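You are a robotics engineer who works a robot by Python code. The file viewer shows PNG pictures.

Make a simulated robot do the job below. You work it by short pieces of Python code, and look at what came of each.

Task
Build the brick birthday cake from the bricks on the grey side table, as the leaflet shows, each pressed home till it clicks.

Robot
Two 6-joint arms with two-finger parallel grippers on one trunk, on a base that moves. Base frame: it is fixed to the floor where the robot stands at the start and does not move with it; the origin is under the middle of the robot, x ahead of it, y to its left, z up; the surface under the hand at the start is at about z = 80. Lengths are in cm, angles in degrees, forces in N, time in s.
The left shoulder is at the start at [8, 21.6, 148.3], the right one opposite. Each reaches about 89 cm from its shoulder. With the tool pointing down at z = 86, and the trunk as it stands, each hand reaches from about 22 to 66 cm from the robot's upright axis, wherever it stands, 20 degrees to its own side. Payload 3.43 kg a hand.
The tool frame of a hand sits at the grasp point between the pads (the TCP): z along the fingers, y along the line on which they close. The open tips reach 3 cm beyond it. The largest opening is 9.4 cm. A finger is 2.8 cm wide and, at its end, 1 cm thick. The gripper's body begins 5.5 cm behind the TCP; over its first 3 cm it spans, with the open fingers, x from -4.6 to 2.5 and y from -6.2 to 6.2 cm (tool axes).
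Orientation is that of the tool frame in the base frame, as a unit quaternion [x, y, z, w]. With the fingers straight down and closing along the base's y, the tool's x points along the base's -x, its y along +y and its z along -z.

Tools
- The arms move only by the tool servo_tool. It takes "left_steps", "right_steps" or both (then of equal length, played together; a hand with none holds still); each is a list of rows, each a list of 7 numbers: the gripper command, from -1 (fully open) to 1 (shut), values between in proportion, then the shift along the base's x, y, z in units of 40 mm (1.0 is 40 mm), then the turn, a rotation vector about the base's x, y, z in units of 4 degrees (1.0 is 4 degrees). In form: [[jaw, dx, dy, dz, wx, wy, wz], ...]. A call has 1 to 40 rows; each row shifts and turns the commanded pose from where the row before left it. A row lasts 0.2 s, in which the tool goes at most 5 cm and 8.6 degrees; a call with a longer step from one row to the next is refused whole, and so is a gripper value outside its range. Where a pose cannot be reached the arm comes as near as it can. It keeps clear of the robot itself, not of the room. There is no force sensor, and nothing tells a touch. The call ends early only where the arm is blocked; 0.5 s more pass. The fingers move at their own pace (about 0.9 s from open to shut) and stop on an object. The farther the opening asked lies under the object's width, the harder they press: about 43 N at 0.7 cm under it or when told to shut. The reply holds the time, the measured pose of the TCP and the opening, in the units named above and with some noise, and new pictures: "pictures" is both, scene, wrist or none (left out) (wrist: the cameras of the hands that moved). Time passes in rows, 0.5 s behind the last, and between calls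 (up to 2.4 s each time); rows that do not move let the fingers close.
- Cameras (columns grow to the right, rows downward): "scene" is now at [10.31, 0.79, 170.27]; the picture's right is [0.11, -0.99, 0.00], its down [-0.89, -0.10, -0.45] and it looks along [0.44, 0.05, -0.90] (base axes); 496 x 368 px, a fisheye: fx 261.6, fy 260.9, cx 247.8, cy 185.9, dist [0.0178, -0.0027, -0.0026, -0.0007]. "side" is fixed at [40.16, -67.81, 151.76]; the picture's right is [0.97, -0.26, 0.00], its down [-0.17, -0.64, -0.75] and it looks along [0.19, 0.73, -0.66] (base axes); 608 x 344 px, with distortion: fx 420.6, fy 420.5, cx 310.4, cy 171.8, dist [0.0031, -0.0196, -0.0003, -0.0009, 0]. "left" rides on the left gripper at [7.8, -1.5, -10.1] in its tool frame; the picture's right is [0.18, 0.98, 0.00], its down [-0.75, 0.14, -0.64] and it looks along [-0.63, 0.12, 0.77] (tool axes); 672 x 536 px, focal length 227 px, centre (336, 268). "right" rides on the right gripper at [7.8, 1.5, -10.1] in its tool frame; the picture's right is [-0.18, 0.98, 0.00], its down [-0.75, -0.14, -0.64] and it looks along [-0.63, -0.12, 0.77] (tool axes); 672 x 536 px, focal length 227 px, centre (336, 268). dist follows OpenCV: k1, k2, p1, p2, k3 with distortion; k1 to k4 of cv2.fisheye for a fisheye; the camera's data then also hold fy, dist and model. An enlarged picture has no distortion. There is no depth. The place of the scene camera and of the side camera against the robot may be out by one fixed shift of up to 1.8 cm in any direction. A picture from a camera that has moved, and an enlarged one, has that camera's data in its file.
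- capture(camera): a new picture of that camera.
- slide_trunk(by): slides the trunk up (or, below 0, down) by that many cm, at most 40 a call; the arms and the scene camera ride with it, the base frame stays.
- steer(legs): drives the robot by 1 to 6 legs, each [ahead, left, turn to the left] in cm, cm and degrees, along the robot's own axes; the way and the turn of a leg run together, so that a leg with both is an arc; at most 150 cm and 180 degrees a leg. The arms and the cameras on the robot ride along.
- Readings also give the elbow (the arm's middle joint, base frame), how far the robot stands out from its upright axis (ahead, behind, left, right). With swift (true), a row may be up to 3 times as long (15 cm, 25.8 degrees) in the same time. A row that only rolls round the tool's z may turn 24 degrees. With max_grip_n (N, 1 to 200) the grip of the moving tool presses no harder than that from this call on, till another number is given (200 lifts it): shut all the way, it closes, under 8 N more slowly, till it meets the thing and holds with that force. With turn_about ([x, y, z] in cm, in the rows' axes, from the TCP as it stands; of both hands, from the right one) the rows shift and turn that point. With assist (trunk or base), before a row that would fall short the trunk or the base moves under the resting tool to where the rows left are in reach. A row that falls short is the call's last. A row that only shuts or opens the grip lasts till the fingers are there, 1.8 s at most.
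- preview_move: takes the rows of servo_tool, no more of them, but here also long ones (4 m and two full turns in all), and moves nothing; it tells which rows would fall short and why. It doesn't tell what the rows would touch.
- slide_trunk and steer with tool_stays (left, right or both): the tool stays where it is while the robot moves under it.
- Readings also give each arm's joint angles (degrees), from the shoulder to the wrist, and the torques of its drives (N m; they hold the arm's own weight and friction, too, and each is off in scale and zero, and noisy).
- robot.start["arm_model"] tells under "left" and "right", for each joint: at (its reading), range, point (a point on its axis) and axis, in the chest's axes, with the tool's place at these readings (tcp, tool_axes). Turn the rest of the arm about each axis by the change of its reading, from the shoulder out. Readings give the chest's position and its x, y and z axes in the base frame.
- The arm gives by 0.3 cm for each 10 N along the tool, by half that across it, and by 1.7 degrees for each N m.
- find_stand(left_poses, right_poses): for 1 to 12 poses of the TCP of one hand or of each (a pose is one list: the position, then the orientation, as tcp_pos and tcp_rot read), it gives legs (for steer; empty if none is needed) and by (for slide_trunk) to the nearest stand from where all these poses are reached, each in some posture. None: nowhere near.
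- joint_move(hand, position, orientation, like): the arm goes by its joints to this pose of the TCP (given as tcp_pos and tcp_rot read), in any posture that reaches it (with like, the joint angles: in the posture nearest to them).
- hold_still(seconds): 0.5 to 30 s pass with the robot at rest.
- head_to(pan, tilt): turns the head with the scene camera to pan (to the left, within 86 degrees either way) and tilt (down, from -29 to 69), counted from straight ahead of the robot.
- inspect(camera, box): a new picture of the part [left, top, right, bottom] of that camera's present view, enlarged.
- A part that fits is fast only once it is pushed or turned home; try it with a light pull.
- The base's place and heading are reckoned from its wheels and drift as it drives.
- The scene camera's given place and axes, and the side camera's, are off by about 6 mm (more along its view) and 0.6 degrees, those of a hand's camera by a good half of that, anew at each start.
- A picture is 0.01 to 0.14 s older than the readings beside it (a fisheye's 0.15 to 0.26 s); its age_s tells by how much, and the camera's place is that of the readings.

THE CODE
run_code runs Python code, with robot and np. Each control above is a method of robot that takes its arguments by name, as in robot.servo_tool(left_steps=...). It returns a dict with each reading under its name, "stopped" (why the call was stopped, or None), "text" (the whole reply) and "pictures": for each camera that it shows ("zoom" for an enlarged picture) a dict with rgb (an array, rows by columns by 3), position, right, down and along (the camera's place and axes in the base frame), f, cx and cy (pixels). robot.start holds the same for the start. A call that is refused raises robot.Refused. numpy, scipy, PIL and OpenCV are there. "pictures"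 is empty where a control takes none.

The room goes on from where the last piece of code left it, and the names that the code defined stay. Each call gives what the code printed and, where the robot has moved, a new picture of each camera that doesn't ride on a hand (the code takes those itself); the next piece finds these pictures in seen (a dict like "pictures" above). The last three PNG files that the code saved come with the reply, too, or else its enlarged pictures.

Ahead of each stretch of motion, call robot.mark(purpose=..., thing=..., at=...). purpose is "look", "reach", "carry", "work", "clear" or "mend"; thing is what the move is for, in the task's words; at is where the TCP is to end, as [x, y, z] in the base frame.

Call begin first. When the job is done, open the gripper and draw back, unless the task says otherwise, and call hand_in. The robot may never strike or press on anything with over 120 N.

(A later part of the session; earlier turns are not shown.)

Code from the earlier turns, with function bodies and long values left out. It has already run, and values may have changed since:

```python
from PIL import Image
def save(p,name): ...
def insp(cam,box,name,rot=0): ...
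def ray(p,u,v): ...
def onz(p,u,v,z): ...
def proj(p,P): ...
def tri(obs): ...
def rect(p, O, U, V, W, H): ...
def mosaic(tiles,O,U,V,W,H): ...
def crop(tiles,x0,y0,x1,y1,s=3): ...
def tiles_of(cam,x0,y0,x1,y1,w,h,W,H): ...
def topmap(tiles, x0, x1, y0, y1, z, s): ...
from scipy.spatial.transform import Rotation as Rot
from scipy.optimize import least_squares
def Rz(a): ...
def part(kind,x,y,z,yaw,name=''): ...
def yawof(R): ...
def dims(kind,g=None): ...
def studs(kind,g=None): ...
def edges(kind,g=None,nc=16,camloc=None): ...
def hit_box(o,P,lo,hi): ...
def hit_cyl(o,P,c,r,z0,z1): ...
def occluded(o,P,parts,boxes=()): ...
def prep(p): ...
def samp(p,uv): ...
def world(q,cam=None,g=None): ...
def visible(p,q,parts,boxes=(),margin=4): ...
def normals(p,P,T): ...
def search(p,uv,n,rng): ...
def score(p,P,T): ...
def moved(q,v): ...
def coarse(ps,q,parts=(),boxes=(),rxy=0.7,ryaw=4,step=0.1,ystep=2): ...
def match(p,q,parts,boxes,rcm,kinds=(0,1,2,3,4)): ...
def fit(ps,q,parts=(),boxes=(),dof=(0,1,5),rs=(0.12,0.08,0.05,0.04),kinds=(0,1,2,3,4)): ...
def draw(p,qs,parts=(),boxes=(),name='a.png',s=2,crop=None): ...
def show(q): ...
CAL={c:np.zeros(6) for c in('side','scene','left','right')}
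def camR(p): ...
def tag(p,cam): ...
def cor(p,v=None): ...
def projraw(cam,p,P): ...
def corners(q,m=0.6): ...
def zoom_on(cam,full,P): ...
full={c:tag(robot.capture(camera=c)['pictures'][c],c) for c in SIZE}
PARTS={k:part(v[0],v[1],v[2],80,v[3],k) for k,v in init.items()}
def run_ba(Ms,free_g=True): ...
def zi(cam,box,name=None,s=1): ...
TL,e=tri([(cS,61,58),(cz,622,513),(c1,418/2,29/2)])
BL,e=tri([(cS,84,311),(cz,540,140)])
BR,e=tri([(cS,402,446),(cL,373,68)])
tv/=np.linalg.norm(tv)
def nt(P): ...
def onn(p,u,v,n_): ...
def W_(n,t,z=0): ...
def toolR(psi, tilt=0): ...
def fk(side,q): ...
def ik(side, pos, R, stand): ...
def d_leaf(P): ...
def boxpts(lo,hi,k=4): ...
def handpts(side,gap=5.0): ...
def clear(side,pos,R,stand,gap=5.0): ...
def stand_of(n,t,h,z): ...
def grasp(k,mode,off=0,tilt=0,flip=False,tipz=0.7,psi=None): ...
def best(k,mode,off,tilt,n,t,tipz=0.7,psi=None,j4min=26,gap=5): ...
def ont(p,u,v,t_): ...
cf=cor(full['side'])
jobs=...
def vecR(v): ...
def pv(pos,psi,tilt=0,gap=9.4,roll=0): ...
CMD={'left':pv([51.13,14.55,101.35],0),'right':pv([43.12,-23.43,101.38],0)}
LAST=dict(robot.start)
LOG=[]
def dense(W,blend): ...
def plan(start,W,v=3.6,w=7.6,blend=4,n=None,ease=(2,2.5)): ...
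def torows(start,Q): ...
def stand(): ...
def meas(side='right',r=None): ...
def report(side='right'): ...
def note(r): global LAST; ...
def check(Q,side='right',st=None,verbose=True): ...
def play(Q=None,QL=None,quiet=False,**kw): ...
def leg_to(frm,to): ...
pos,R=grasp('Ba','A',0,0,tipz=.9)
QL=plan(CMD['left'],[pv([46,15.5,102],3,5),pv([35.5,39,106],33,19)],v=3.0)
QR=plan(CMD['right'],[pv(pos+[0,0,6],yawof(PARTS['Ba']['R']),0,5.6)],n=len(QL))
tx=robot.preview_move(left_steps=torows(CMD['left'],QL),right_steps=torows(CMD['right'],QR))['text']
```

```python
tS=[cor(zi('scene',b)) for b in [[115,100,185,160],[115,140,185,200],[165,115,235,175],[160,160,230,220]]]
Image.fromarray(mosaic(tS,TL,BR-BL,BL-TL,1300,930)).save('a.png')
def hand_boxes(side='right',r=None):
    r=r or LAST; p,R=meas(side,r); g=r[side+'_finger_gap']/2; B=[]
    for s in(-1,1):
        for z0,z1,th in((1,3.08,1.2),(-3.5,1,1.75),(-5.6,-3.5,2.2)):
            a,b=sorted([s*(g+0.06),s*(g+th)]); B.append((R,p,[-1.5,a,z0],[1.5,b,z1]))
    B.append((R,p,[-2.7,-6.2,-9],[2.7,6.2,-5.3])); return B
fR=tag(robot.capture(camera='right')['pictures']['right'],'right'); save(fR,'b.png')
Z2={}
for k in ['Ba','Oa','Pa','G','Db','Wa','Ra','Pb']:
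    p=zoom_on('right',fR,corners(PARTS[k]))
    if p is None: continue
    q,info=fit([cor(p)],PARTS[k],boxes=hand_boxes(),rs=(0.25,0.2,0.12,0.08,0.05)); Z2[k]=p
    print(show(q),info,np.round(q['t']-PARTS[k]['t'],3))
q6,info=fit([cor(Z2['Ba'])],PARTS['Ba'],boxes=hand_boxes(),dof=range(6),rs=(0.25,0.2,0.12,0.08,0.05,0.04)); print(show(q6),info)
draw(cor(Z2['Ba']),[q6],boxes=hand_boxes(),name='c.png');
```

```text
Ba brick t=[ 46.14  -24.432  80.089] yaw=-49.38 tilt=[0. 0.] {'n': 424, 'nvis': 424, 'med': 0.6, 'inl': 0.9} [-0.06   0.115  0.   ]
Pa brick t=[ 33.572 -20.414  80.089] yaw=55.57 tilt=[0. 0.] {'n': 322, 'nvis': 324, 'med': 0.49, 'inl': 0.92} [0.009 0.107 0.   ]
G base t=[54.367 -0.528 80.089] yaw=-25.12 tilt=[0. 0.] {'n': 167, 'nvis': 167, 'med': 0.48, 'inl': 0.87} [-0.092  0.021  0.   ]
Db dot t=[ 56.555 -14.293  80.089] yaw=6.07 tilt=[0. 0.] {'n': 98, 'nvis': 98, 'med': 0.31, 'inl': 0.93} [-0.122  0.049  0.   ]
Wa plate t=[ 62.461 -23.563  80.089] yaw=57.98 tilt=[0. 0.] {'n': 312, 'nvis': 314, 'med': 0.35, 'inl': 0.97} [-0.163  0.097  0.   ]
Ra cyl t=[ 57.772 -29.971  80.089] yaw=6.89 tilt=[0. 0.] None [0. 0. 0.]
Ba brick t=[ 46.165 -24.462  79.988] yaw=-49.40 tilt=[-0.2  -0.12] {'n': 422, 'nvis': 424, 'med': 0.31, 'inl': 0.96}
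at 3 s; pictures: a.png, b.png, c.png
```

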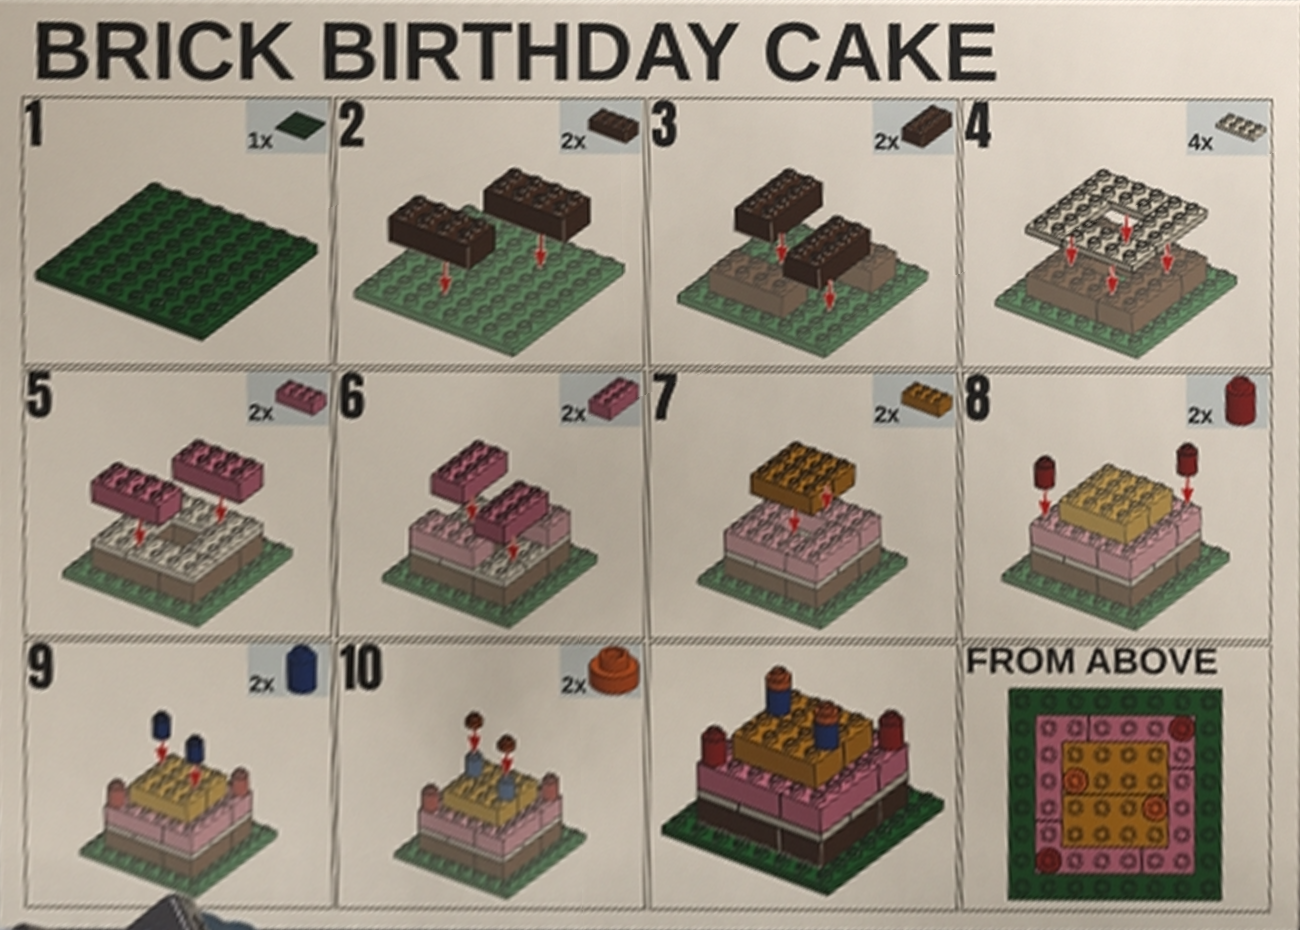

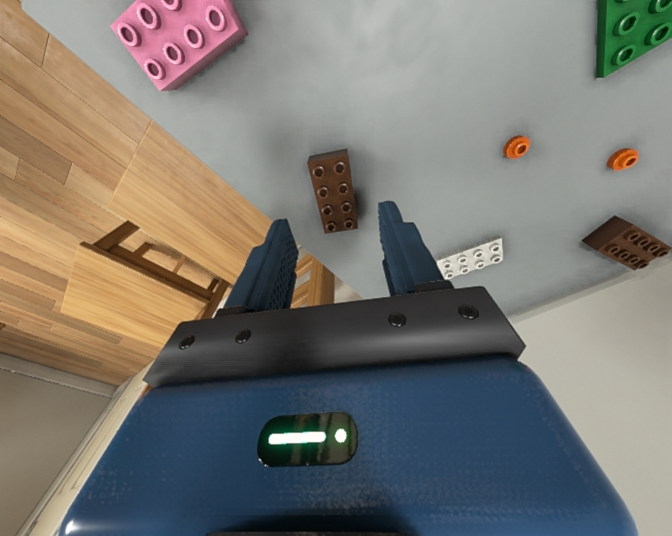

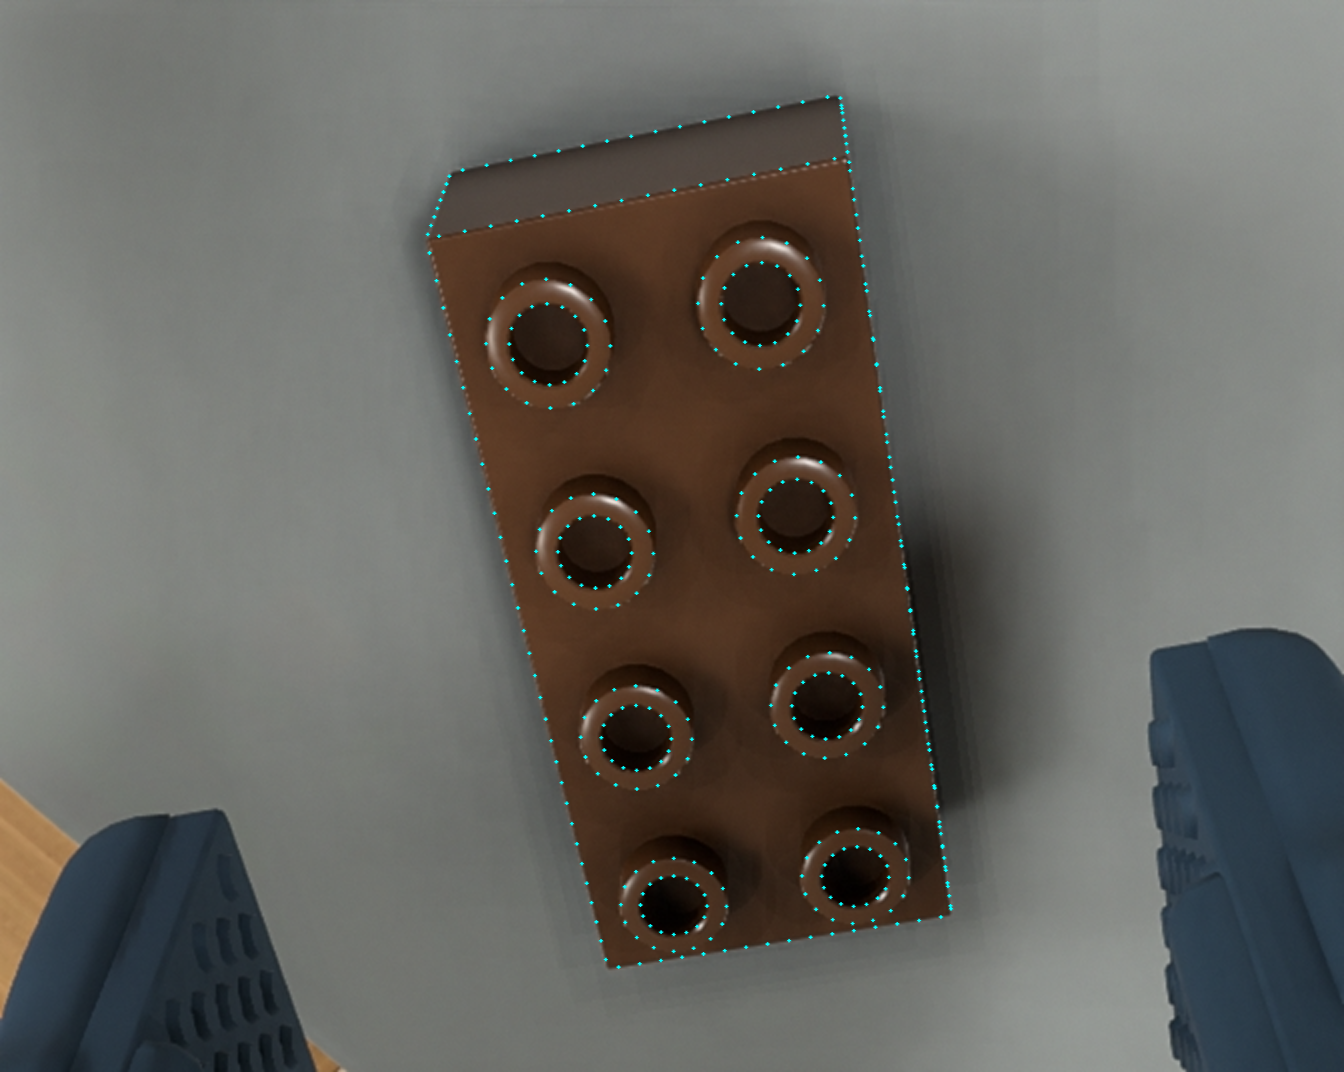

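```python
p=cor(Z2['Ba']); tp,tR=meas()
for sy in(-1,1):
    print(sy,[np.round(2*proj(p,tp+tR@np.array([sx*1.4,sy*5.59/2,3])),0) for sx in(1,-1)])
for u,v in[(1152,652),(220,810)]:
    d=tR.T@ray(p,u/2,v/2);o=tR.T@(p['position']-tp); print('corner if z=3',np.round(o+d*(3-o[2])/d[2],3),'if x=1.4',np.round(o+d*(1.4-o[0])/d[0],3))
sideH=zi('side',[230,262,332,320],'a.png',2); HAND1=(tp,tR,5.59)
now=LAST['robot x, y, heading']; s1=stand_of(2.2,13,18.1,0); s2=stand_of(10,25,30,0)
legs=[leg_to(now,s1),leg_to(s1,s2)]; print(legs,s2)
for st in [stand_of(2.2,13,18.1,150.35),stand_of(6,19,24,150.35),stand_of(10,25,30,150.35)]: check([CMD['right']],st=st)
robot.mark(purpose='reach',thing='first brown brick',at=[float(x) for x in CMD['right'][:3]])
note(robot.slide_trunk(by=2.2,tool_stays='right')); report()
r=note(robot.steer(legs=legs,tool_stays='right')); report(); print(r['text'])
```

```text
-1 [array([244., 844.]), array([ 369., 1195.])]
1 [array([1135.,  692.]), array([1165., 1074.])]
corner if z=3 [1.634 2.914 3.   ] if x=1.4 [1.4   2.968 3.5  ]
corner if z=3 [ 1.656 -2.867  3.   ] if x=1.4 [ 1.4   -3.051  3.55 ]
[[5.904077058211622, 11.855890328634803, 0.05520262219829419], [12.03490728801595, 7.793519352298675, 11.900000000000006]] (np.float64(17.28821301306065), np.float64(20.642618312971845), np.float64(11.855202622198295), 0)
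1 rows {'arm': 34.3, 'hand': 29.3, 'wall': 24.2, 'j4': 90.4, 'j1max': 24.0, 'j4max': 90.0, 'j6max': 90.0, 'rollmax': 25.0}
1 rows {'arm': 30.8, 'hand': 29.3, 'wall': 24.2, 'j4': 96.5, 'j1max': 45.0, 'j4max': 96.0, 'j6max': 90.0, 'rollmax': 10.0}
1 rows {'arm': 23.5, 'hand': 29.3, 'wall': 24.2, 'j4': 98.0, 'j1max': 69.0, 'j4max': 98.0, 'j6max': 90.0, 'rollmax': 8.0}
t=4.3 right tcp [ 46.33 -24.66  89.98] err [ 0.13 -0.11 -0.01] rot err [-0.15 -0.06  0.21] gap 5.59 chest z 150.52 J [4.4, 4.7, 0.0, 84.4, -0.1, -88.9, 44.8] stopped None
t=10.9 right tcp [ 46.6  -24.5   89.97] err [ 0.4   0.05 -0.02] rot err [ 0.1  -0.05  0.21] gap 5.59 chest z 150.41 J [68.7, -7.0, 0.0, 97.1, 0.1, -90.3, -7.4] stopped None
time: 10.9
left_tcp_pos: [43.64, 66.41, 108.05]
left_tcp_rot: [-0.38, 0.911, 0.061, 0.152]
left_finger_gap: 9.38
left_joint angles: [32.5, -10.6, 0.0, 131.9, 0.0, -102.5, 0.6]
left_joint torques: [-0.61, 4.18, -0.06, 7.11, 0.15, 0.31, -0.1]
left_elbow: [18.24, 41.16, 114.1]
right_tcp_pos: [46.6, -24.5, 89.97]
right_tcp_rot: [0.416, 0.909, 0.001, 0.0]
right_finger_gap: 5.59
right_joint angles: [68.7, -7.0, 0.0, 97.1, 0.1, -90.3, -7.4]
right_joint torques: [0.28, 7.77, 0.42, 6.91, 0.09, -0.05, -0.05]
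right_elbow: [29.04, 2.27, 114.13]
trunk travel left (down, up): [-83.6, 0.4]
robot x, y, heading: [16.83, 21.06, 12.5]
stands out: [40.5, 37.5, 45.0, 55.5]
chest position: [17.06, 20.64, 150.41]
chest axes: [[0.9776, 0.2105, 0.0004], [-0.2105, 0.9776, 0.0003], [-0.0003, -0.0004, 1.0]]
head pan, tilt: [6.2, 63.5]
at 11 s; pictures: scene, side, a.png
```

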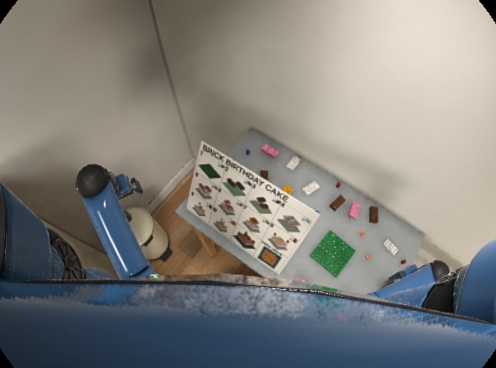

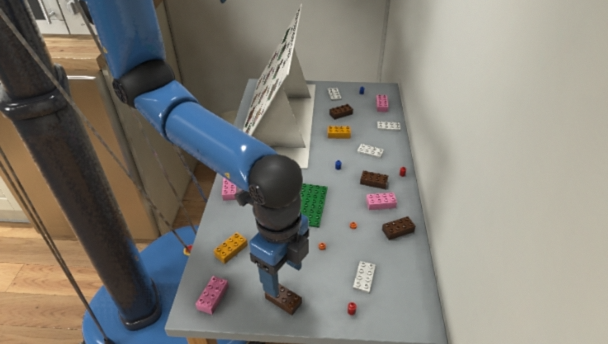

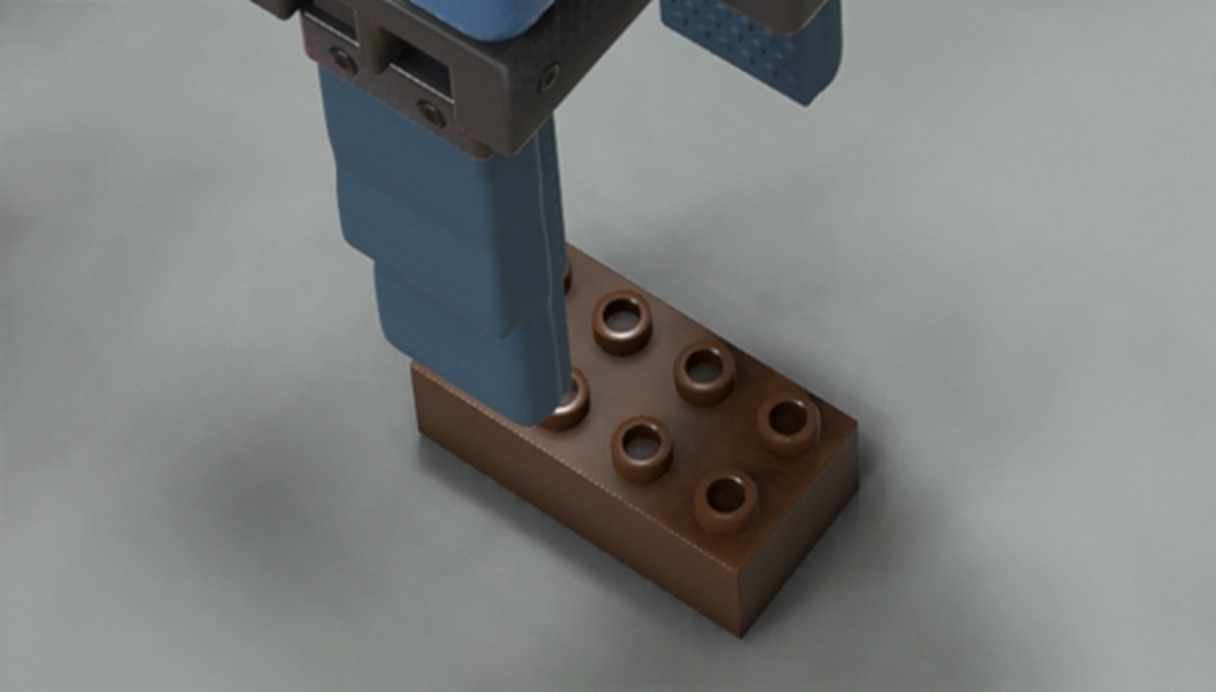

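```python
qs,info=fit([cor(sideH)],PARTS['Ba'],boxes=[(HAND1[1],HAND1[0],[-1.6,-4.8,-9],[1.6,-2.6,3.3])],rs=(0.15,0.1,0.06)); print(show(qs),info)
ps=cor(sideH); ps['position']=ps['position']+(q6['t']-qs['t']); ph=cor(Z2['Ba'])
X,e=tri([(ps,662/2,24/2),(ph,1152/2,652/2)]); print('tip corner in tool',np.round(HAND1[1].T@(X-HAND1[0]),3),e)
X2=onz(ps,806/2,104/2,X[2]); print('other corner',np.round(HAND1[1].T@(X2-HAND1[0]),3))
fR=tag(robot.capture(camera='right')['pictures']['right'],'right')
NEW={}
for k in ['Ba','Pa','Db','Wa']:
    p=zoom_on('right',fR,corners(PARTS[k],1.2)); q=coarse([cor(p)],PARTS[k],boxes=hand_boxes(),rxy=0.8,ryaw=2,ystep=1)
    q,info=fit([cor(p)],q,boxes=hand_boxes(),dof=range(6) if k=='Ba' else (0,1,5),rs=(0.15,0.12,0.08,0.05)); NEW[k]=q
    print(show(q),info,np.round(q['t']-PARTS[k]['t'],3))
fS=tag(robot.capture(camera='scene')['pictures']['scene'],'scene')
for k in ['G','Bb','Bc','Wa','Wb','Wc','Pd']:
    p=zoom_on('scene',fS,corners(PARTS[k],1.2)); q=coarse([cor(p)],PARTS[k],rxy=0.7,ryaw=2,ystep=1)
    q,info=fit([cor(p)],q,rs=(0.2,0.15,0.1)); print('scene',show(q),info,np.round(q['t']-PARTS[k]['t'],3),round(yawof(q['R'])-yawof(PARTS[k]['R']),2))
fs=robot.capture(camera='side')['pictures']['side']; print(fs['position'],fs['along'])
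save(fR,'a.png')
```

```text
Ba brick t=[ 46.208 -24.555  80.089] yaw=-49.47 tilt=[0. 0.] {'n': 264, 'nvis': 268, 'med': 0.15, 'inl': 0.95}
tip corner in tool [1.624 2.914 3.026] [array([ 0.1, -0.1]), array([-0.3, -0.1])]
other corner [-1.047  2.961  3.033]
Ba brick t=[ 46.291 -24.322  79.997] yaw=-49.20 tilt=[-0.13  0.03] {'n': 422, 'nvis': 424, 'med': 0.32, 'inl': 0.94} [ 0.09   0.226 -0.092]
Pa brick t=[ 33.67  -20.318  80.089] yaw=55.73 tilt=[0. 0.] {'n': 317, 'nvis': 321, 'med': 0.42, 'inl': 0.96} [0.108 0.204 0.   ]
Db dot t=[ 56.657 -14.105  80.089] yaw=6.07 tilt=[0. 0.] {'n': 98, 'nvis': 98, 'med': 0.36, 'inl': 0.95} [-0.02   0.237  0.   ]
Wa plate t=[ 62.6   -23.358  80.089] yaw=58.21 tilt=[0. 0.] {'n': 314, 'nvis': 316, 'med': 0.32, 'inl': 0.98} [-0.024  0.302  0.   ]
scene G base t=[54.29  -0.547 80.089] yaw=-24.85 tilt=[0. 0.] {'n': 2399, 'nvis': 2441, 'med': 0.14, 'inl': 0.94} [-0.169  0.002  0.   ] 0.17
scene Bb brick t=[ 73.771 -14.232  80.089] yaw=7.04 tilt=[0. 0.] {'n': 421, 'nvis': 424, 'med': 0.2, 'inl': 0.87} [-0.146  0.057  0.   ] 0.15
scene Bc brick t=[74.289  1.606 80.089] yaw=-31.97 tilt=[0. 0.] {'n': 425, 'nvis': 425, 'med': 0.24, 'inl': 0.84} [-0.165  0.098  0.   ] 0.28
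scene Wa plate t=[ 62.508 -23.628  80.089] yaw=58.15 tilt=[0. 0.] {'n': 374, 'nvis': 409, 'med': 0.27, 'inl': 0.88} [-0.116  0.032  0.   ] 0.11
scene Wb plate t=[77.798 13.1   80.089] yaw=-37.79 tilt=[0. 0.] {'n': 392, 'nvis': 409, 'med': 0.27, 'inl': 0.84} [-0.209  0.055  0.   ] 0.24
scene Wc plate t=[86.995 22.498 80.089] yaw=-20.26 tilt=[0. 0.] {'n': 398, 'nvis': 409, 'med': 0.27, 'inl': 0.88} [-0.185  0.124  0.   ] 0.3
scene Pd brick t=[89.206 33.359 80.089] yaw=71.14 tilt=[0. 0.] {'n': 415, 'nvis': 424, 'med': 0.25, 'inl': 0.89} [-0.245  0.119  0.   ] 0.1
[ 40.16 -67.81 151.76] [ 0.1943  0.7259 -0.6598]
at 11 s; pictures: a.png
```

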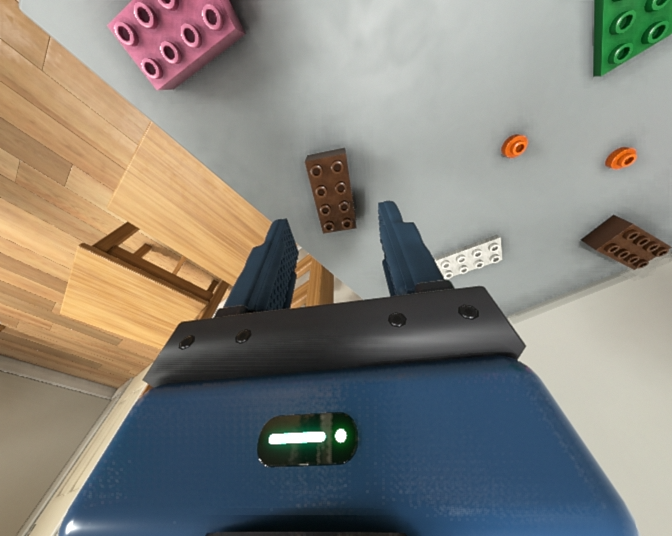

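```python
# camera offset from the fingertip measurement
Rtc=HAND1[1].T@Z2['Ba']['R0']; CAL['right'][:3]+=Rtc.T@np.array([-0.29,-0.02,-0.03]); print(CAL['right'])
for k in PARTS: PARTS[k]=moved(PARTS[k],[0.15,0.12,-0.07,0,0,0.18])
TG={'B1':('brick',-3.2,1.6,.64,90),'B2':('brick',3.2,-1.6,.64,90),'B3':('brick',-1.6,-3.2,.64,0),'B4':('brick',1.6,3.2,.64,0),
'W1':('plate',-1.6,3.2,2.56,0),'W2':('plate',-3.2,-1.6,2.56,90),'W3':('plate',1.6,-3.2,2.56,0),'W4':('plate',3.2,1.6,2.56,90),
'P1':('brick',-3.2,1.6,3.2,90),'P2':('brick',3.2,-1.6,3.2,90),'P3':('brick',-1.6,-3.2,3.2,0),'P4':('brick',1.6,3.2,3.2,0),
'O1':('brick',-1.6,0,5.12,90),'O2':('brick',1.6,0,5.12,90),'R1':('cyl',-4,4,5.12,0),'R2':('cyl',4,-4,5.12,0),
'L1':('cyl',.8,2.4,7.04,0),'L2':('cyl',-.8,-2.4,7.04,0),'D1':('dot',.8,2.4,8.96,0),'D2':('dot',-.8,-2.4,8.96,0)}
BUILT=[]; VIEWS=[]
def slot(s,g=None):
    g=g or PARTS['G']; kind,x,y,z,a=TG[s]; return dict(kind=kind,name=s,t=g['t']+g['R']@np.array([x,y,z]),R=g['R']@Rz(a))
def sync():
    p,R=meas(); c=CMD['right']; c[:3]=p; e=Rot.from_matrix(R@vecR(c).T).as_rotvec(degrees=True); c[3]+=e[2]
def snap(): return tag(robot.capture(camera='right')['pictures']['right'],'right')
def look(k,rxy=0.6,name='a.png',six=None):
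    f=snap(); q0=PARTS[k]; p=cor(zoom_on('right',f,corners(q0,1.0))); B=hand_boxes()
    q=coarse([p],q0,boxes=B,rxy=rxy,ryaw=2,ystep=1,step=0.08)
    q,info=fit([p],q,boxes=B,rs=(0.12,0.08,0.05))
    if q['kind'] in('brick','plate') if six is None else six: q,info=fit([p],q,boxes=B,dof=(0,1,2,5) if q['kind'] in('brick','plate') else (0,1,2),rs=(0.1,0.06,0.04,0.03))
    print(show(q),info,'shift',np.round(q['t']-q0['t'],2)); PARTS[k]=q
    if name: draw(p,[q],boxes=B,name=name,s=1)
    return q,info
def near(a,ref,per=180): return (a-ref+per/2)%per-per/2+ref
def gpose(k,psi,off,tipz,tilt=0,gap=5.4,mode='A'):
    q=PARTS[k]
    if q['kind'] in('brick','plate'): psi=near(yawof(q['R'])+(90 if mode=='L' else 0),psi)
    R=toolR(psi,tilt); tip=q['t']+Rz(psi)@np.array([off,0,0])+[0,0,tipz]; return pv(tip-3*R[:,2],psi,tilt,gap)
def up(v,dz,gap=None):
    v=v.copy(); v[2]+=dz
    if gap is not None: v[6]=gap
    return v
HELD=None
def hold(k,v):
    global HELD; R=vecR(v); q=PARTS[k]; HELD=dict(kind=q['kind'],name=k,t=R.T@(q['t']-v[:3]),R=R.T@q['R'])
def held_world(r=None):
    p,R=meas('right',r); return dict(HELD,t=p+R@HELD['t'],R=R@HELD['R'])
def R2v(R,psi0):
    f=lambda x: Rot.from_matrix(vecR([0,0,0,*x])@R.T).as_rotvec()
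    return least_squares(f,[psi0,0,0]).x
def ppose(s,psi,dz=0,gap=0,tgt=None):
    T=tgt or slot(s); best=None
    if T['kind'] in('cyl','dot'):
        Rh=vecR([0,0,0,psi,CMD['right'][4],CMD['right'][5]]); zh=(Rh@HELD['R'])[:,2]; ax=np.cross(zh,T['R'][:,2]); R=Rot.from_rotvec(ax).as_matrix()@Rh
    else:
        for a in(0,180):
            R=T['R']@Rz(a)@HELD['R'].T; d=abs(near(yawof(-R),psi,360)-psi)
            if best is None or d<best[0]: best=(d,R)
        R=best[1]
    return np.r_[T['t']+[0,0,dz]-R@HELD['t'],R2v(R,near(yawof(-R),psi,360)),gap]
def M(purpose,thing,v): robot.mark(purpose=purpose,thing=thing,at=[round(float(x),1) for x in v[:3]])
q,info=look('Ba'); sync()
g=gpose('Ba',-49,0,0.8,gap=5.4); Q=plan(CMD['right'],[g],v=2.2); Q=np.vstack([Q,up(g,0,0)]); check(Q)
M('reach','first brown brick',g); play(Q); hold('Ba',g)
h=ppose('B1',65,1.3); Q=plan(CMD['right'],[up(CMD['right'],6),up(h,4),h],blend=4); print(h); check(Q)
```

```text
[ 0.09025869  0.2852272   0.17411173  0.23542623 -0.17885013 -0.21353613]
Ba brick t=[ 46.46  -24.551  80.035] yaw=-49.20 tilt=[0. 0.] {'n': 423, 'nvis': 424, 'med': 0.3, 'inl': 0.94} shift [ 0.11 -0.12  0.02]
6 rows {'arm': 23.4, 'hand': 29.2, 'wall': 23.8, 'j4': 84.2, 'j1max': 69.0, 'j4max': 96.0, 'j6max': 89.0, 'rollmax': 7.0}
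t=12.8 right tcp [ 46.59 -24.51  83.88] err [0.13 0.04 0.05] rot err [0.3  0.11 0.02] gap 3.03 chest z 150.52 J [69.0, -4.8, 0.0, 83.8, 0.0, -79.4, -7.7] stopped None
[52.37664518  2.36680716 85.75852923 65.16457     0.          0.
  0.        ]
19 rows {'arm': 6.6, 'hand': 5.5, 'wall': 23.9, 'j4': 86.7, 'j1max': 69.0, 'j4max': 108.0, 'j6max': 90.0, 'rollmax': 63.0}
at 13 s; pictures: scene, side, a.png
```

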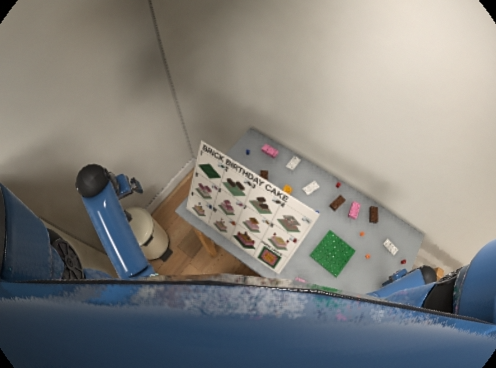

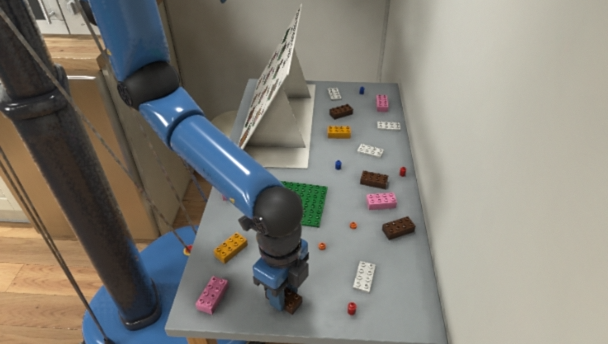

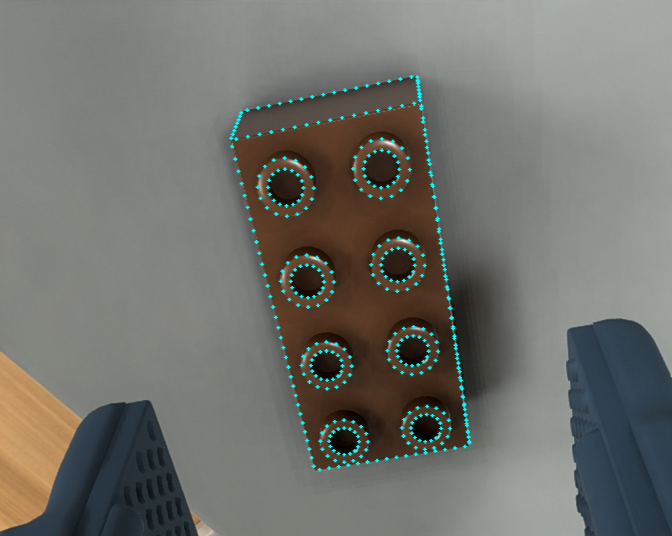

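```python
def fit_held(f=None,name=None,rxy=0.3):
    global HELD
    f=f or snap(); q0=held_world(); p=cor(zoom_on('right',f,corners(q0,0.5))); B=hand_boxes()
    q=coarse([p],q0,boxes=B,rxy=rxy,ryaw=1,ystep=1,step=0.05) if rxy else q0
    q,info=fit([p],q,boxes=B,dof=range(6) if q['kind'] in('brick','plate') else (0,1,2),rs=(0.12,0.08,0.05,0.03,0.02))
    tp,tR=meas(); HELD=dict(q,t=tR.T@(q['t']-tp),R=tR.T@q['R'])
    e=Rot.from_matrix(HELD['R']).as_matrix(); print('held',np.round(HELD['t'],3),'z axis',np.round(np.degrees(e[:2,2]),2),'yaw',round(near(yawof(e),0,90),2),info)
    if name: draw(p,[q],boxes=B,name=name,s=1)
    return q,p
def fit_base(f=None,name=None,rxy=0.5,dof=range(6),around=None,prt=True):
    f=f or snap(); g=PARTS['G']; B=hand_boxes(); occ=[held_world()] if HELD else []
    ps=[]
    for sx in(-1,1):
        for sy in(-1,1):
            P=np.array([[sx*a,sy*b,z] for a in(0,6.6) for b in(0,6.6) for z in(0,max([1]+[TG[s][3]+2.3 for s in BUILT]))])@g['R'].T+g['t']
            p=zoom_on('right',f,P)
            if p is not None: ps.append(cor(p))
    g,info=fit_asm(ps,g,occ,B,rxy,dof)
    if prt: print(show(g),info,'shift',np.round(g['t']-PARTS['G']['t'],2))
    PARTS['G']=g
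    if name:
        p=cor(zoom_on('right',f,np.vstack([corners(g,0.2),corners(g,0.2)+[0,0,4]]))); qs=[g]+[slot(s) for s in BUILT]+occ; draw(p,qs,qs,B,name=name,s=2)
    return g,ps
def fit_asm(ps,g,occ,B,rxy=0.5,dof=range(6),rs=(0.12,0.07,0.04,0.03)):
    dof=list(dof); data=[]; qs=[g]+[slot(s,g) for s in BUILT]
    for p in ps:
        PP=[];TT=[]
        for q in qs:
            ok=visible(p,q,[x for x in qs if x is not q]+occ,B,margin=10); P,T,K=world(q,p)
            if q is not g: ok&=K!=3
            PP.append(P[ok]);TT.append(T[ok])
        P=np.vstack(PP);T=np.vstack(TT)
        if len(P)>30: data.append((p,(P-g['t'])@g['R'],T@g['R']))
    if rxy:
        xs=np.arange(-rxy,rxy+1e-6,0.06); D=np.array([[x,y,0] for x in xs for y in xs]); best=(-1,None)
        for a in(-1,0,1):
            R=Rz(a)@g['R']; sc=np.zeros(len(D))
            for p,P,T in data:
                st=max(1,len(P)//250); P2=P[::st]@R.T+g['t']; uv0,n=normals(p,P2,T[::st]@R.T); uv=proj(p,P2[None]+D[:,None]); k=max(1.2,0.03*p['f']/16)
                sc+=np.minimum(np.linalg.norm(samp(p,uv+k*n)-samp(p,uv-k*n),axis=2),0.15).sum(1)*st
            k=sc.argmax()
            if sc[k]>best[0]: best=(sc[k],[D[k,0],D[k,1],0,0,0,a])
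        g=moved(g,best[1])
    for rcm in rs:
        MM=[]
        for p,P,T in data:
            Pw=P@g['R'].T; uv,n=normals(p,Pw+g['t'],T@g['R'].T); sc=p['f']/np.median((Pw+g['t']-p['position'])@p['along'])
            d,gr=search(p,uv,n,int(max(2,round(rcm*sc)))); m=gr>0.012; MM.append((p,Pw[m],(uv+n*d[:,None])[m],n[m],np.sqrt(np.minimum(gr[m],0.08)/0.08)))
        def res(x):
            v=np.zeros(6);v[dof]=x; R=Rot.from_rotvec(np.radians(v[3:])).as_matrix()
            return np.concatenate([((proj(p,P@R.T+g['t']+v[:3])-uv)*n).sum(1)*w for p,P,uv,n,w in MM])
        s=least_squares(res,np.zeros(len(dof)),loss='cauchy',f_scale=1.0); v=np.zeros(6);v[dof]=s.x; g=moved(g,v)
    r=s.fun; return g,dict(n=len(r),med=round(float(np.median(abs(r))),2),inl=round(float((abs(r)<1.2).mean()),2))
def rel(s,q=None):
    q=q or held_world(); T=slot(s); g=PARTS['G']; d=g['R'].T@(q['t']-T['t']); Rr=g['R'].T@q['R']
    print('rel to',s,'dx,dy,dz',np.round(d,3),'yaw',round(near(yawof(Rr),0,90),2),'lean',np.round(np.degrees(Rr[:2,2]),2)); return d
def survey(s,name='a.png',rxy=0.5,rh=0):
    f=snap(); q,p=fit_held(f,rxy=rh); g,ps=fit_base(f,name=name,rxy=rxy); VIEWS.append((meas(),g,stand())); return rel(s,q)
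fit_held(name='b.png'); sync()
h=ppose('B1',65,1.3); Q=plan(CMD['right'],[up(CMD['right'],6),up(h,4),h],blend=4); check(Q)
M('carry','first brown brick',h); play(Q); survey('B1')
```

```text
held [ 0.006 -0.262  3.712] z axis [ 0.38 -0.12] yaw 0.19 {'n': 357, 'nvis': 400, 'med': 0.28, 'inl': 0.96}
19 rows {'arm': 6.5, 'hand': 5.3, 'wall': 23.8, 'j4': 86.7, 'j1max': 69.0, 'j4max': 108.0, 'j6max': 90.0, 'rollmax': 62.0}
t=14.3 right tcp [ 47.63 -19.09  89.91] err [ -4.51 -21.6    4.24] rot err [  0.44  -0.39 -91.37] gap 3.03 chest z 150.52 J [60.8, -12.8, 0.0, 102.5, 0.2, -89.7, -22.6] stopped None
held [-0.039 -0.261  3.73 ] z axis [0.51 0.29] yaw 1.47 {'n': 216, 'nvis': 400, 'med': 0.56, 'inl': 0.81}
G base t=[54.69  -0.527 80.098] yaw=-24.98 tilt=[ 0.09 -0.01] {'n': 3231, 'med': 0.16, 'inl': 0.99} shift [ 0.08 -0.1   0.08]
rel to B1 dx,dy,dz [  4.672 -21.664   5.433] yaw -2.5 lean [-0.67  0.13]
at 14 s; pictures: scene, side, b.png, a.png
```

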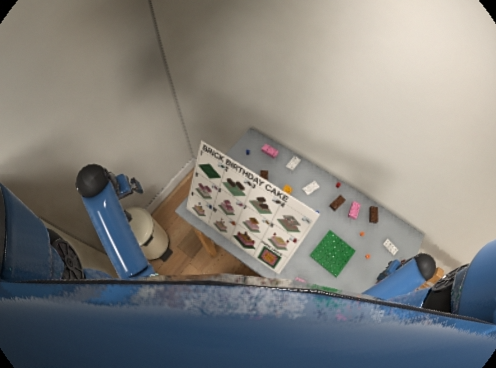

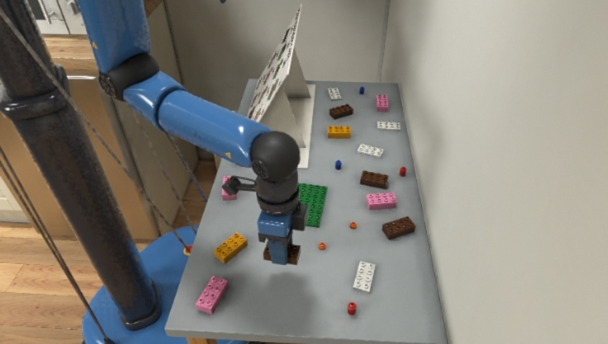

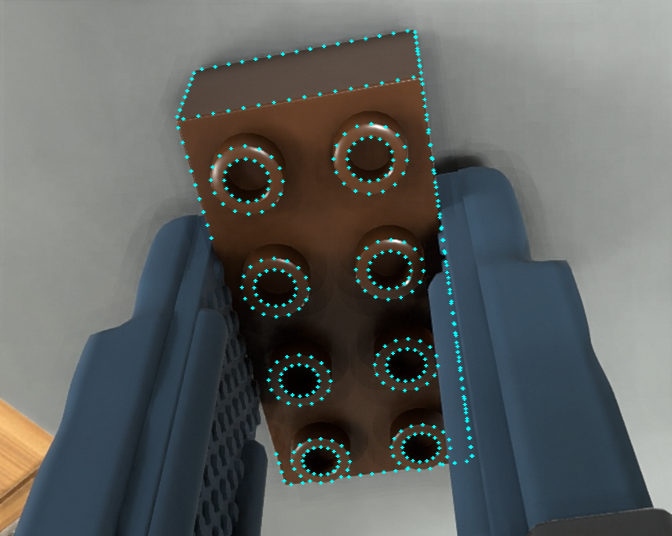

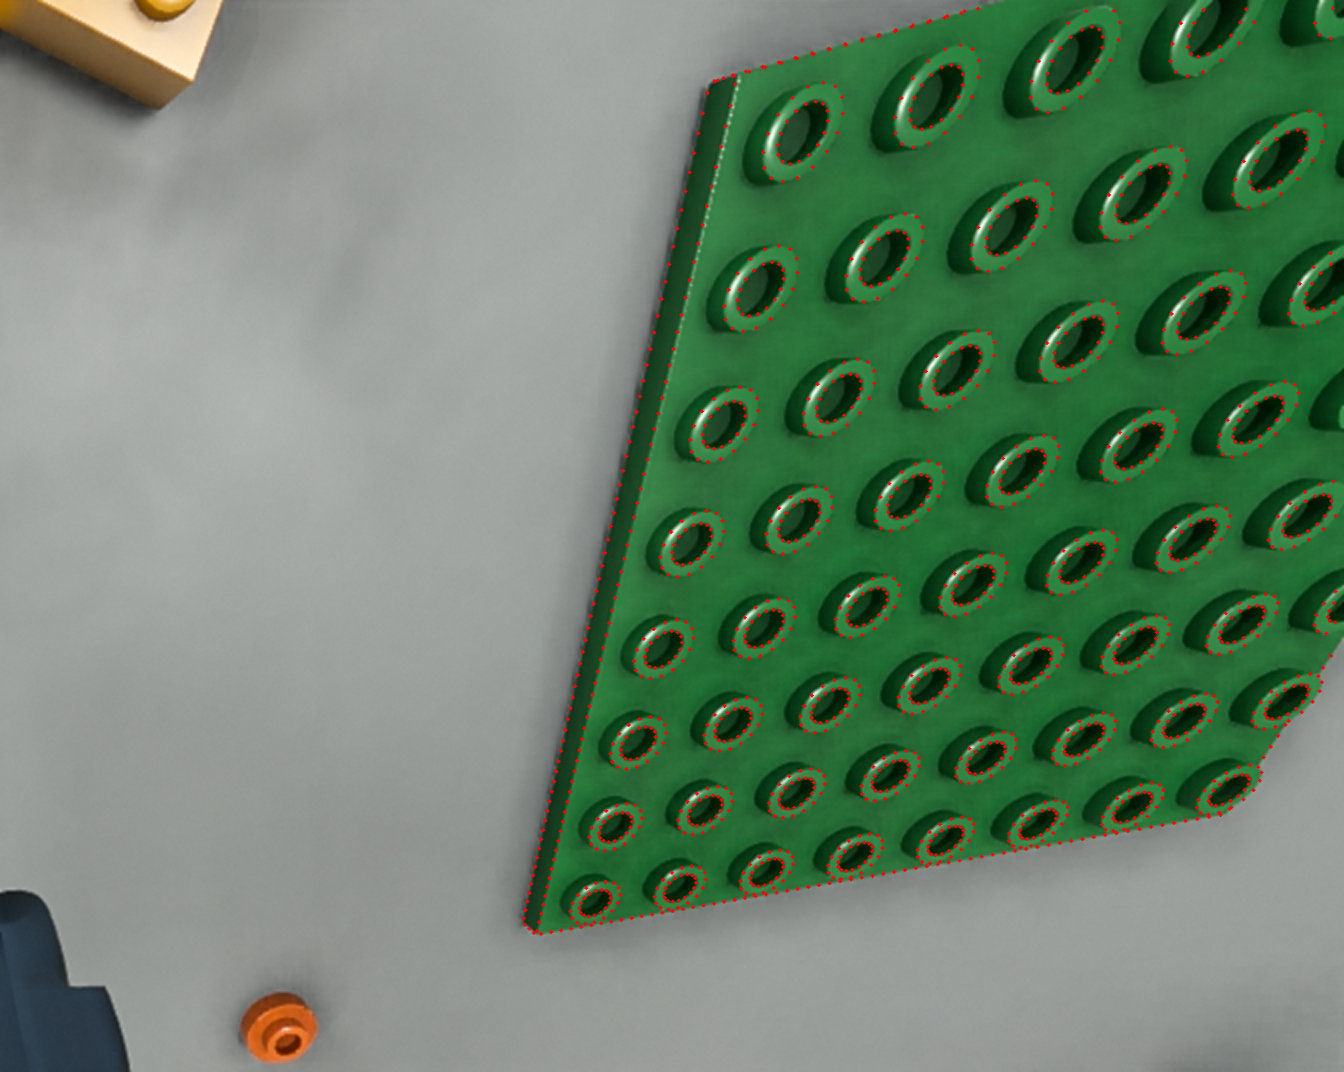

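```python
print(LAST['text'])
HELD=dict(kind='brick',name='Ba',t=np.array([0,-0.1,3.72]),R=np.diag([-1.,1,-1])); q,p=fit_held(name='a.png',rxy=0.3)
```

```text
time: 14.3
left_tcp_pos: [43.67, 66.45, 108.02]
left_tcp_rot: [-0.38, 0.911, 0.061, 0.152]
left_finger_gap: 9.38
left_joint angles: [32.5, -10.6, 0.0, 132.0, 0.0, -102.5, 0.6]
left_joint torques: [-0.71, 4.46, 0.07, 7.12, 0.15, 0.32, -0.11]
left_elbow: [18.24, 41.16, 114.1]
right_tcp_pos: [47.63, -19.09, 89.91]
right_tcp_rot: [0.225, 0.974, 0.001, 0.001]
right_finger_gap: 3.03
right_joint angles: [60.8, -12.8, 0.0, 102.5, 0.2, -89.7, -22.6]
right_joint torques: [0.07, 5.45, 0.24, 6.82, 0.1, -0.04, 0.03]
right_elbow: [26.69, 4.57, 114.24]
right hand out of reach, approached as far as the arm can: row 6 (row 6: the arm would meet the robot's body; short by 1.9 cm and 7.0 degrees)
right joints allow a turn about the tool's z of: [190.0, -150.0]
trunk travel left (down, up): [-83.6, 0.4]
robot x, y, heading: [16.83, 21.06, 12.5]
stands out: [40.5, 37.5, 45.1, 50.7]
chest position: [17.12, 20.81, 150.52]
chest axes: [[0.9776, 0.2104, 0.0], [-0.2104, 0.9776, -0.0001], [0.0, 0.0001, 1.0]]
head pan, tilt: [6.2, 63.5]
held [-0.014  0.093  3.626] z axis [ 0.4  -0.31] yaw 0.31 {'n': 359, 'nvis': 365, 'med': 0.27, 'inl': 0.97}
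at 14 s; pictures: a.png
```

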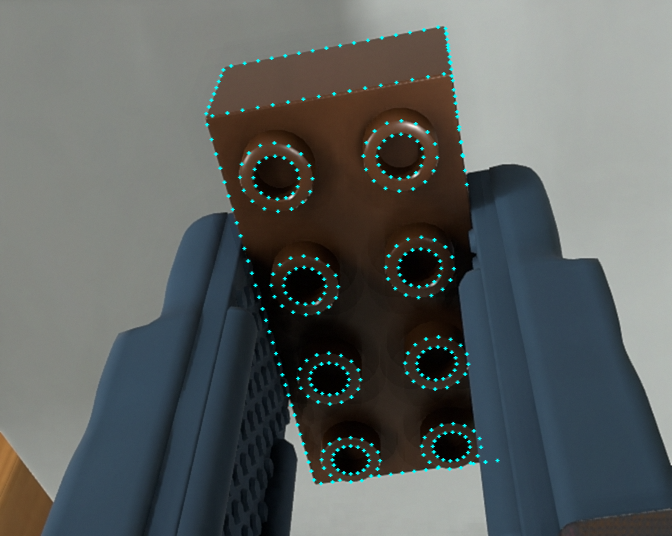

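```python
r=robot.capture(camera='right'); print(r.keys())
def mount(p,rd):
    tp,tR=meas('right',rd); return tR.T@(p['pos0']-tp),Rot.from_matrix(tR.T@p['R0']).as_rotvec(degrees=True)
f=snap()
print(mount(full['right'],robot.start)); print(mount(Z2['Ba'],LOG[0][0])); print(mount(fR,LOG[2][0])); print(mount(f,LAST))
print(np.round(mount(full['right'],robot.start)[1],3))
a=np.asarray(fR['rgb'])[330:480,140:540]; b=np.asarray(f['rgb'])[330:480,140:540]
Image.fromarray(np.vstack([a,b])).resize((1200,900)).save('a.png')
def preview(Q,start=None):
    out=[]; rows=torows(CMD['right'] if start is None else start,Q)
    if len(rows)>40: rows=torows(CMD['right'],Q[1::2])
    t=robot.preview_move(right_steps=rows)['text']; return t
p_,R_=meas(); CMD['right'][:3]=p_; CMD['right'][3]=yawof(-R_)
h=ppose('B1',65,1.3); print(h)
for via in ([56,-12],[58,-8]):
    Q=plan(CMD['right'],[pv([*via,90],15,0,0),up(h,4),h],blend=6); check(Q); print(preview(Q))
```

```text
dict_keys(['stopped', 'text', 'taken', 'pictures'])
(array([  7.60684443,   1.59557369, -10.17684443]), array([-28.93192356, -35.06503776,  95.97944093]))
(array([  7.81631323,   1.46557919, -10.0822133 ]), array([-29.07081081, -34.90739509,  96.11919427]))
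(array([  7.76888502,   1.5283329 , -10.12077191]), array([-28.90496013, -34.82563769,  96.00039032]))
(array([  7.76065102,   1.57058668, -10.22790561]), array([-28.8789414 , -34.87475657,  96.24097828]))
[-28.932 -35.065  95.979]
[52.54279842  2.25470074 85.66727629 65.32212776 -0.42885853  0.22713422
  0.        ]
15 rows {'arm': 6.5, 'hand': 5.5, 'wall': 20.3, 'j4': 98.7, 'j1max': 59.0, 'j4max': 106.0, 'j6max': 90.0, 'rollmax': 63.0}
every row is in reach
15 rows {'arm': 6.5, 'hand': 5.5, 'wall': 19.7, 'j4': 98.7, 'j1max': 58.0, 'j4max': 105.0, 'j6max': 90.0, 'rollmax': 63.0}
right hand would fall short: row 1, 2, 3, 4, 5, 6, 7, 8, 9, 10, 11, 12, 13, 14 (row 1: the arm would meet the robot's body; short by 0.8 cm and 2.0 degrees; another posture of the arm reaches the last pose; with assist the robot looks for a place from which the rows are in reach)
at 14 s; pictures: scene, side, a.png
```

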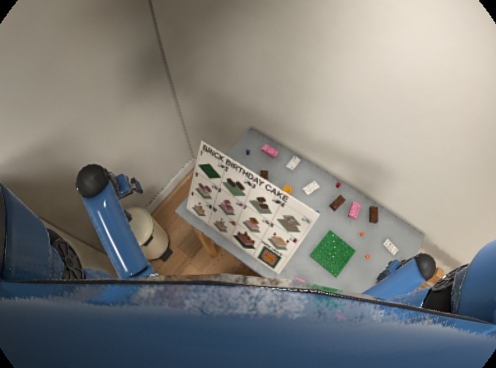

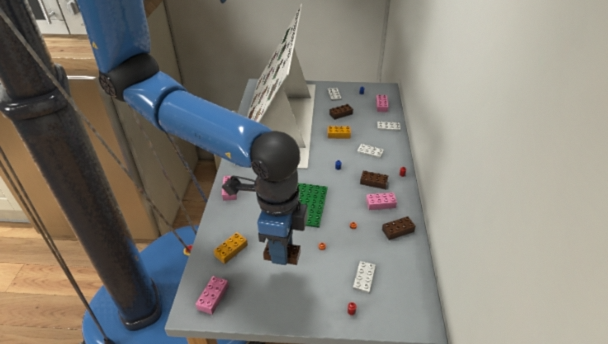

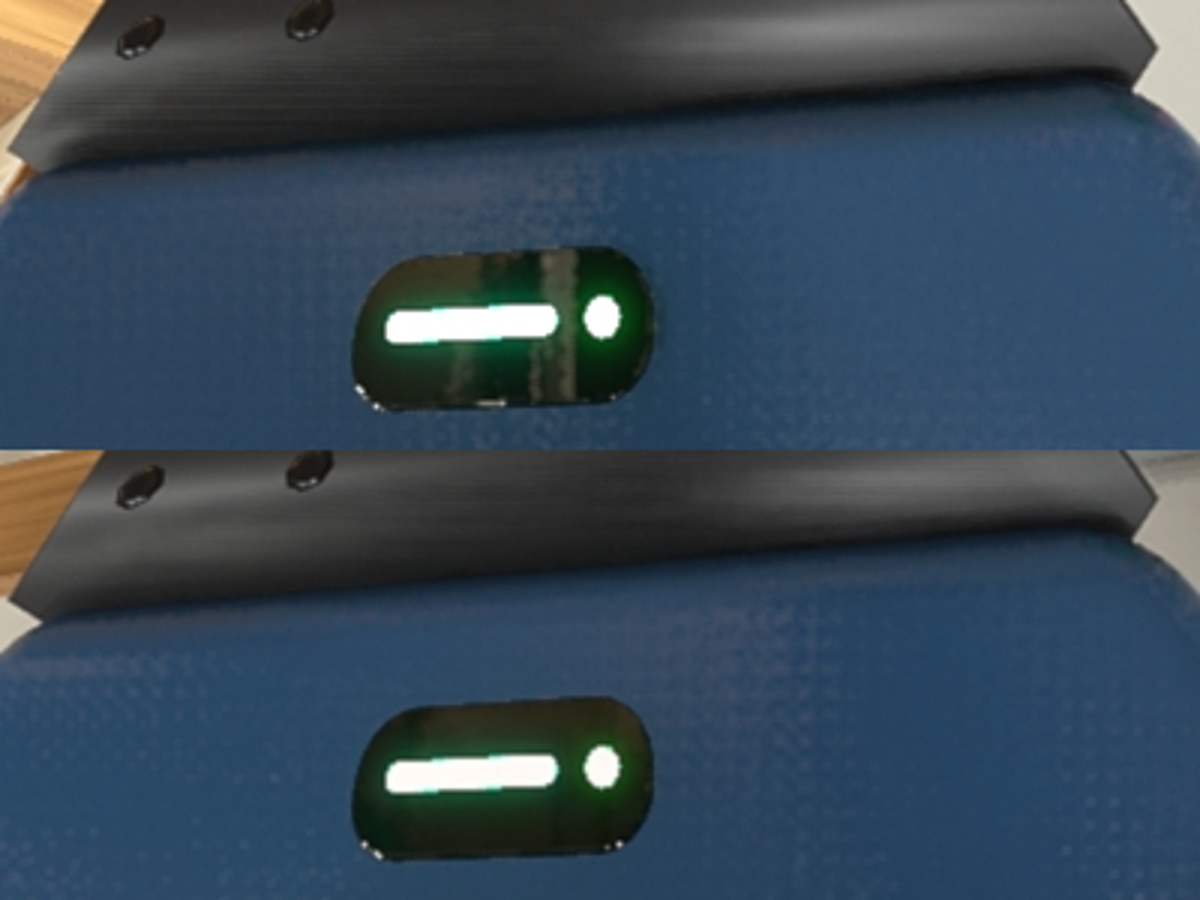

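```python
az=np.radians(10.6);ti=np.radians(40)
RM=np.array([[-np.sin(az),np.cos(az),0],[-np.cos(ti)*np.cos(az),-np.cos(ti)*np.sin(az),-np.sin(ti)],[-np.sin(ti)*np.cos(az),-np.sin(ti)*np.sin(az),np.cos(ti)]]).T
print(Rot.from_matrix(RM).as_rotvec(degrees=True))
XC=Z2['Ba']['R0'].T@(HAND1[0]+HAND1[1]@np.array([0,0,3.])-Z2['Ba']['pos0'])
def tool_from(p):
    R=p['R0']@RM.T; return p['pos0']+p['R0']@XC-3*R[:,2],R
def meas_raw(side='right',r=None):
    r=r or LAST; return np.array(r[side+'_tcp_pos']),Rot.from_quat(r[side+'_tcp_rot']).as_matrix()
TOOL=None
def snap():
    global TOOL,FULL
    FULL=tag(robot.capture(camera='right')['pictures']['right'],'right'); TOOL=tool_from(FULL); return FULL
def meas(side='right',r=None):
    if side!='right': return meas_raw(side,r)
    return TOOL
def report(side='right'):
    if side=='right': snap()
    p,R=meas(side); c=CMD[side]; e=Rot.from_matrix(R@vecR(c).T).as_rotvec(degrees=True)
    print('t=%.1f tcp'%LAST['time'],np.round(p,2),'err',np.round(p-c[:3],2),'rot err',np.round(e,2),'gap',LAST[side+'_finger_gap'],'chest',LAST['chest position'][2],'J',LAST[side+'_joint angles'])
def play(Q,quiet=False,**kw):
    t=preview(Q)
    if 'every row is in reach' not in t: raise RuntimeError('preview: '+t)
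    for i in range(0,len(Q),40):
        r=robot.servo_tool(right_steps=torows(CMD['right'],Q[i:i+40]),**kw); CMD['right']=Q[i:i+40][-1].copy(); note(r)
        if r['stopped'] or 'out of reach' in r['text'] or 'short' in r['text'] or 'block' in r['text']:
            report(); print(r['text']); raise RuntimeError('stopped: %s'%r['stopped'])
    if quiet: snap()
    else: report()
    return r
snap(); print(TOOL[0],meas_raw()[0]); fit_held(rxy=0.2); sync()
h=ppose('B1',65,1.3)
Q=plan(CMD['right'],[pv([56,-12,90],15,0,0),up(h,4),h],blend=6); check(Q)
M('carry','first brown brick',h); play(Q); survey('B1',rh=0.2)
```

```text
[-29.01560467 -34.94946475  96.02286523]
[ 47.68575618 -19.0329907   90.03636204] [ 47.63 -19.09  89.91]
held [2.00e-03 1.40e-02 3.75e+00] z axis [ 0.55 -0.24] yaw 0.13 {'n': 361, 'nvis': 385, 'med': 0.3, 'inl': 0.95}
15 rows {'arm': 6.4, 'hand': 5.4, 'wall': 20.3, 'j4': 99.0, 'j1max': 59.0, 'j4max': 106.0, 'j6max': 90.0, 'rollmax': 62.0}
t=17.8 tcp [52.23  2.42 85.6 ] err [-0.25  0.11 -0.19] rot err [0.41 0.35 0.27] gap 3.03 chest 150.52 J [9.9, -18.2, 0.0, 98.9, -0.2, -81.1, -63.2]
held [0.026 0.02  3.726] z axis [ 0.33 -0.29] yaw 0.18 {'n': 357, 'nvis': 382, 'med': 0.32, 'inl': 0.9}
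G base t=[54.425 -0.335 80.031] yaw=-24.94 tilt=[-0.07 -0.01] {'n': 2008, 'med': 0.23, 'inl': 0.97} shift [-0.26  0.19 -0.07]
rel to B1 dx,dy,dz [ 0.012 -0.074  1.208] yaw 0.18 lean [0.69 0.07]
at 18 s; pictures: scene, side, a.png
```

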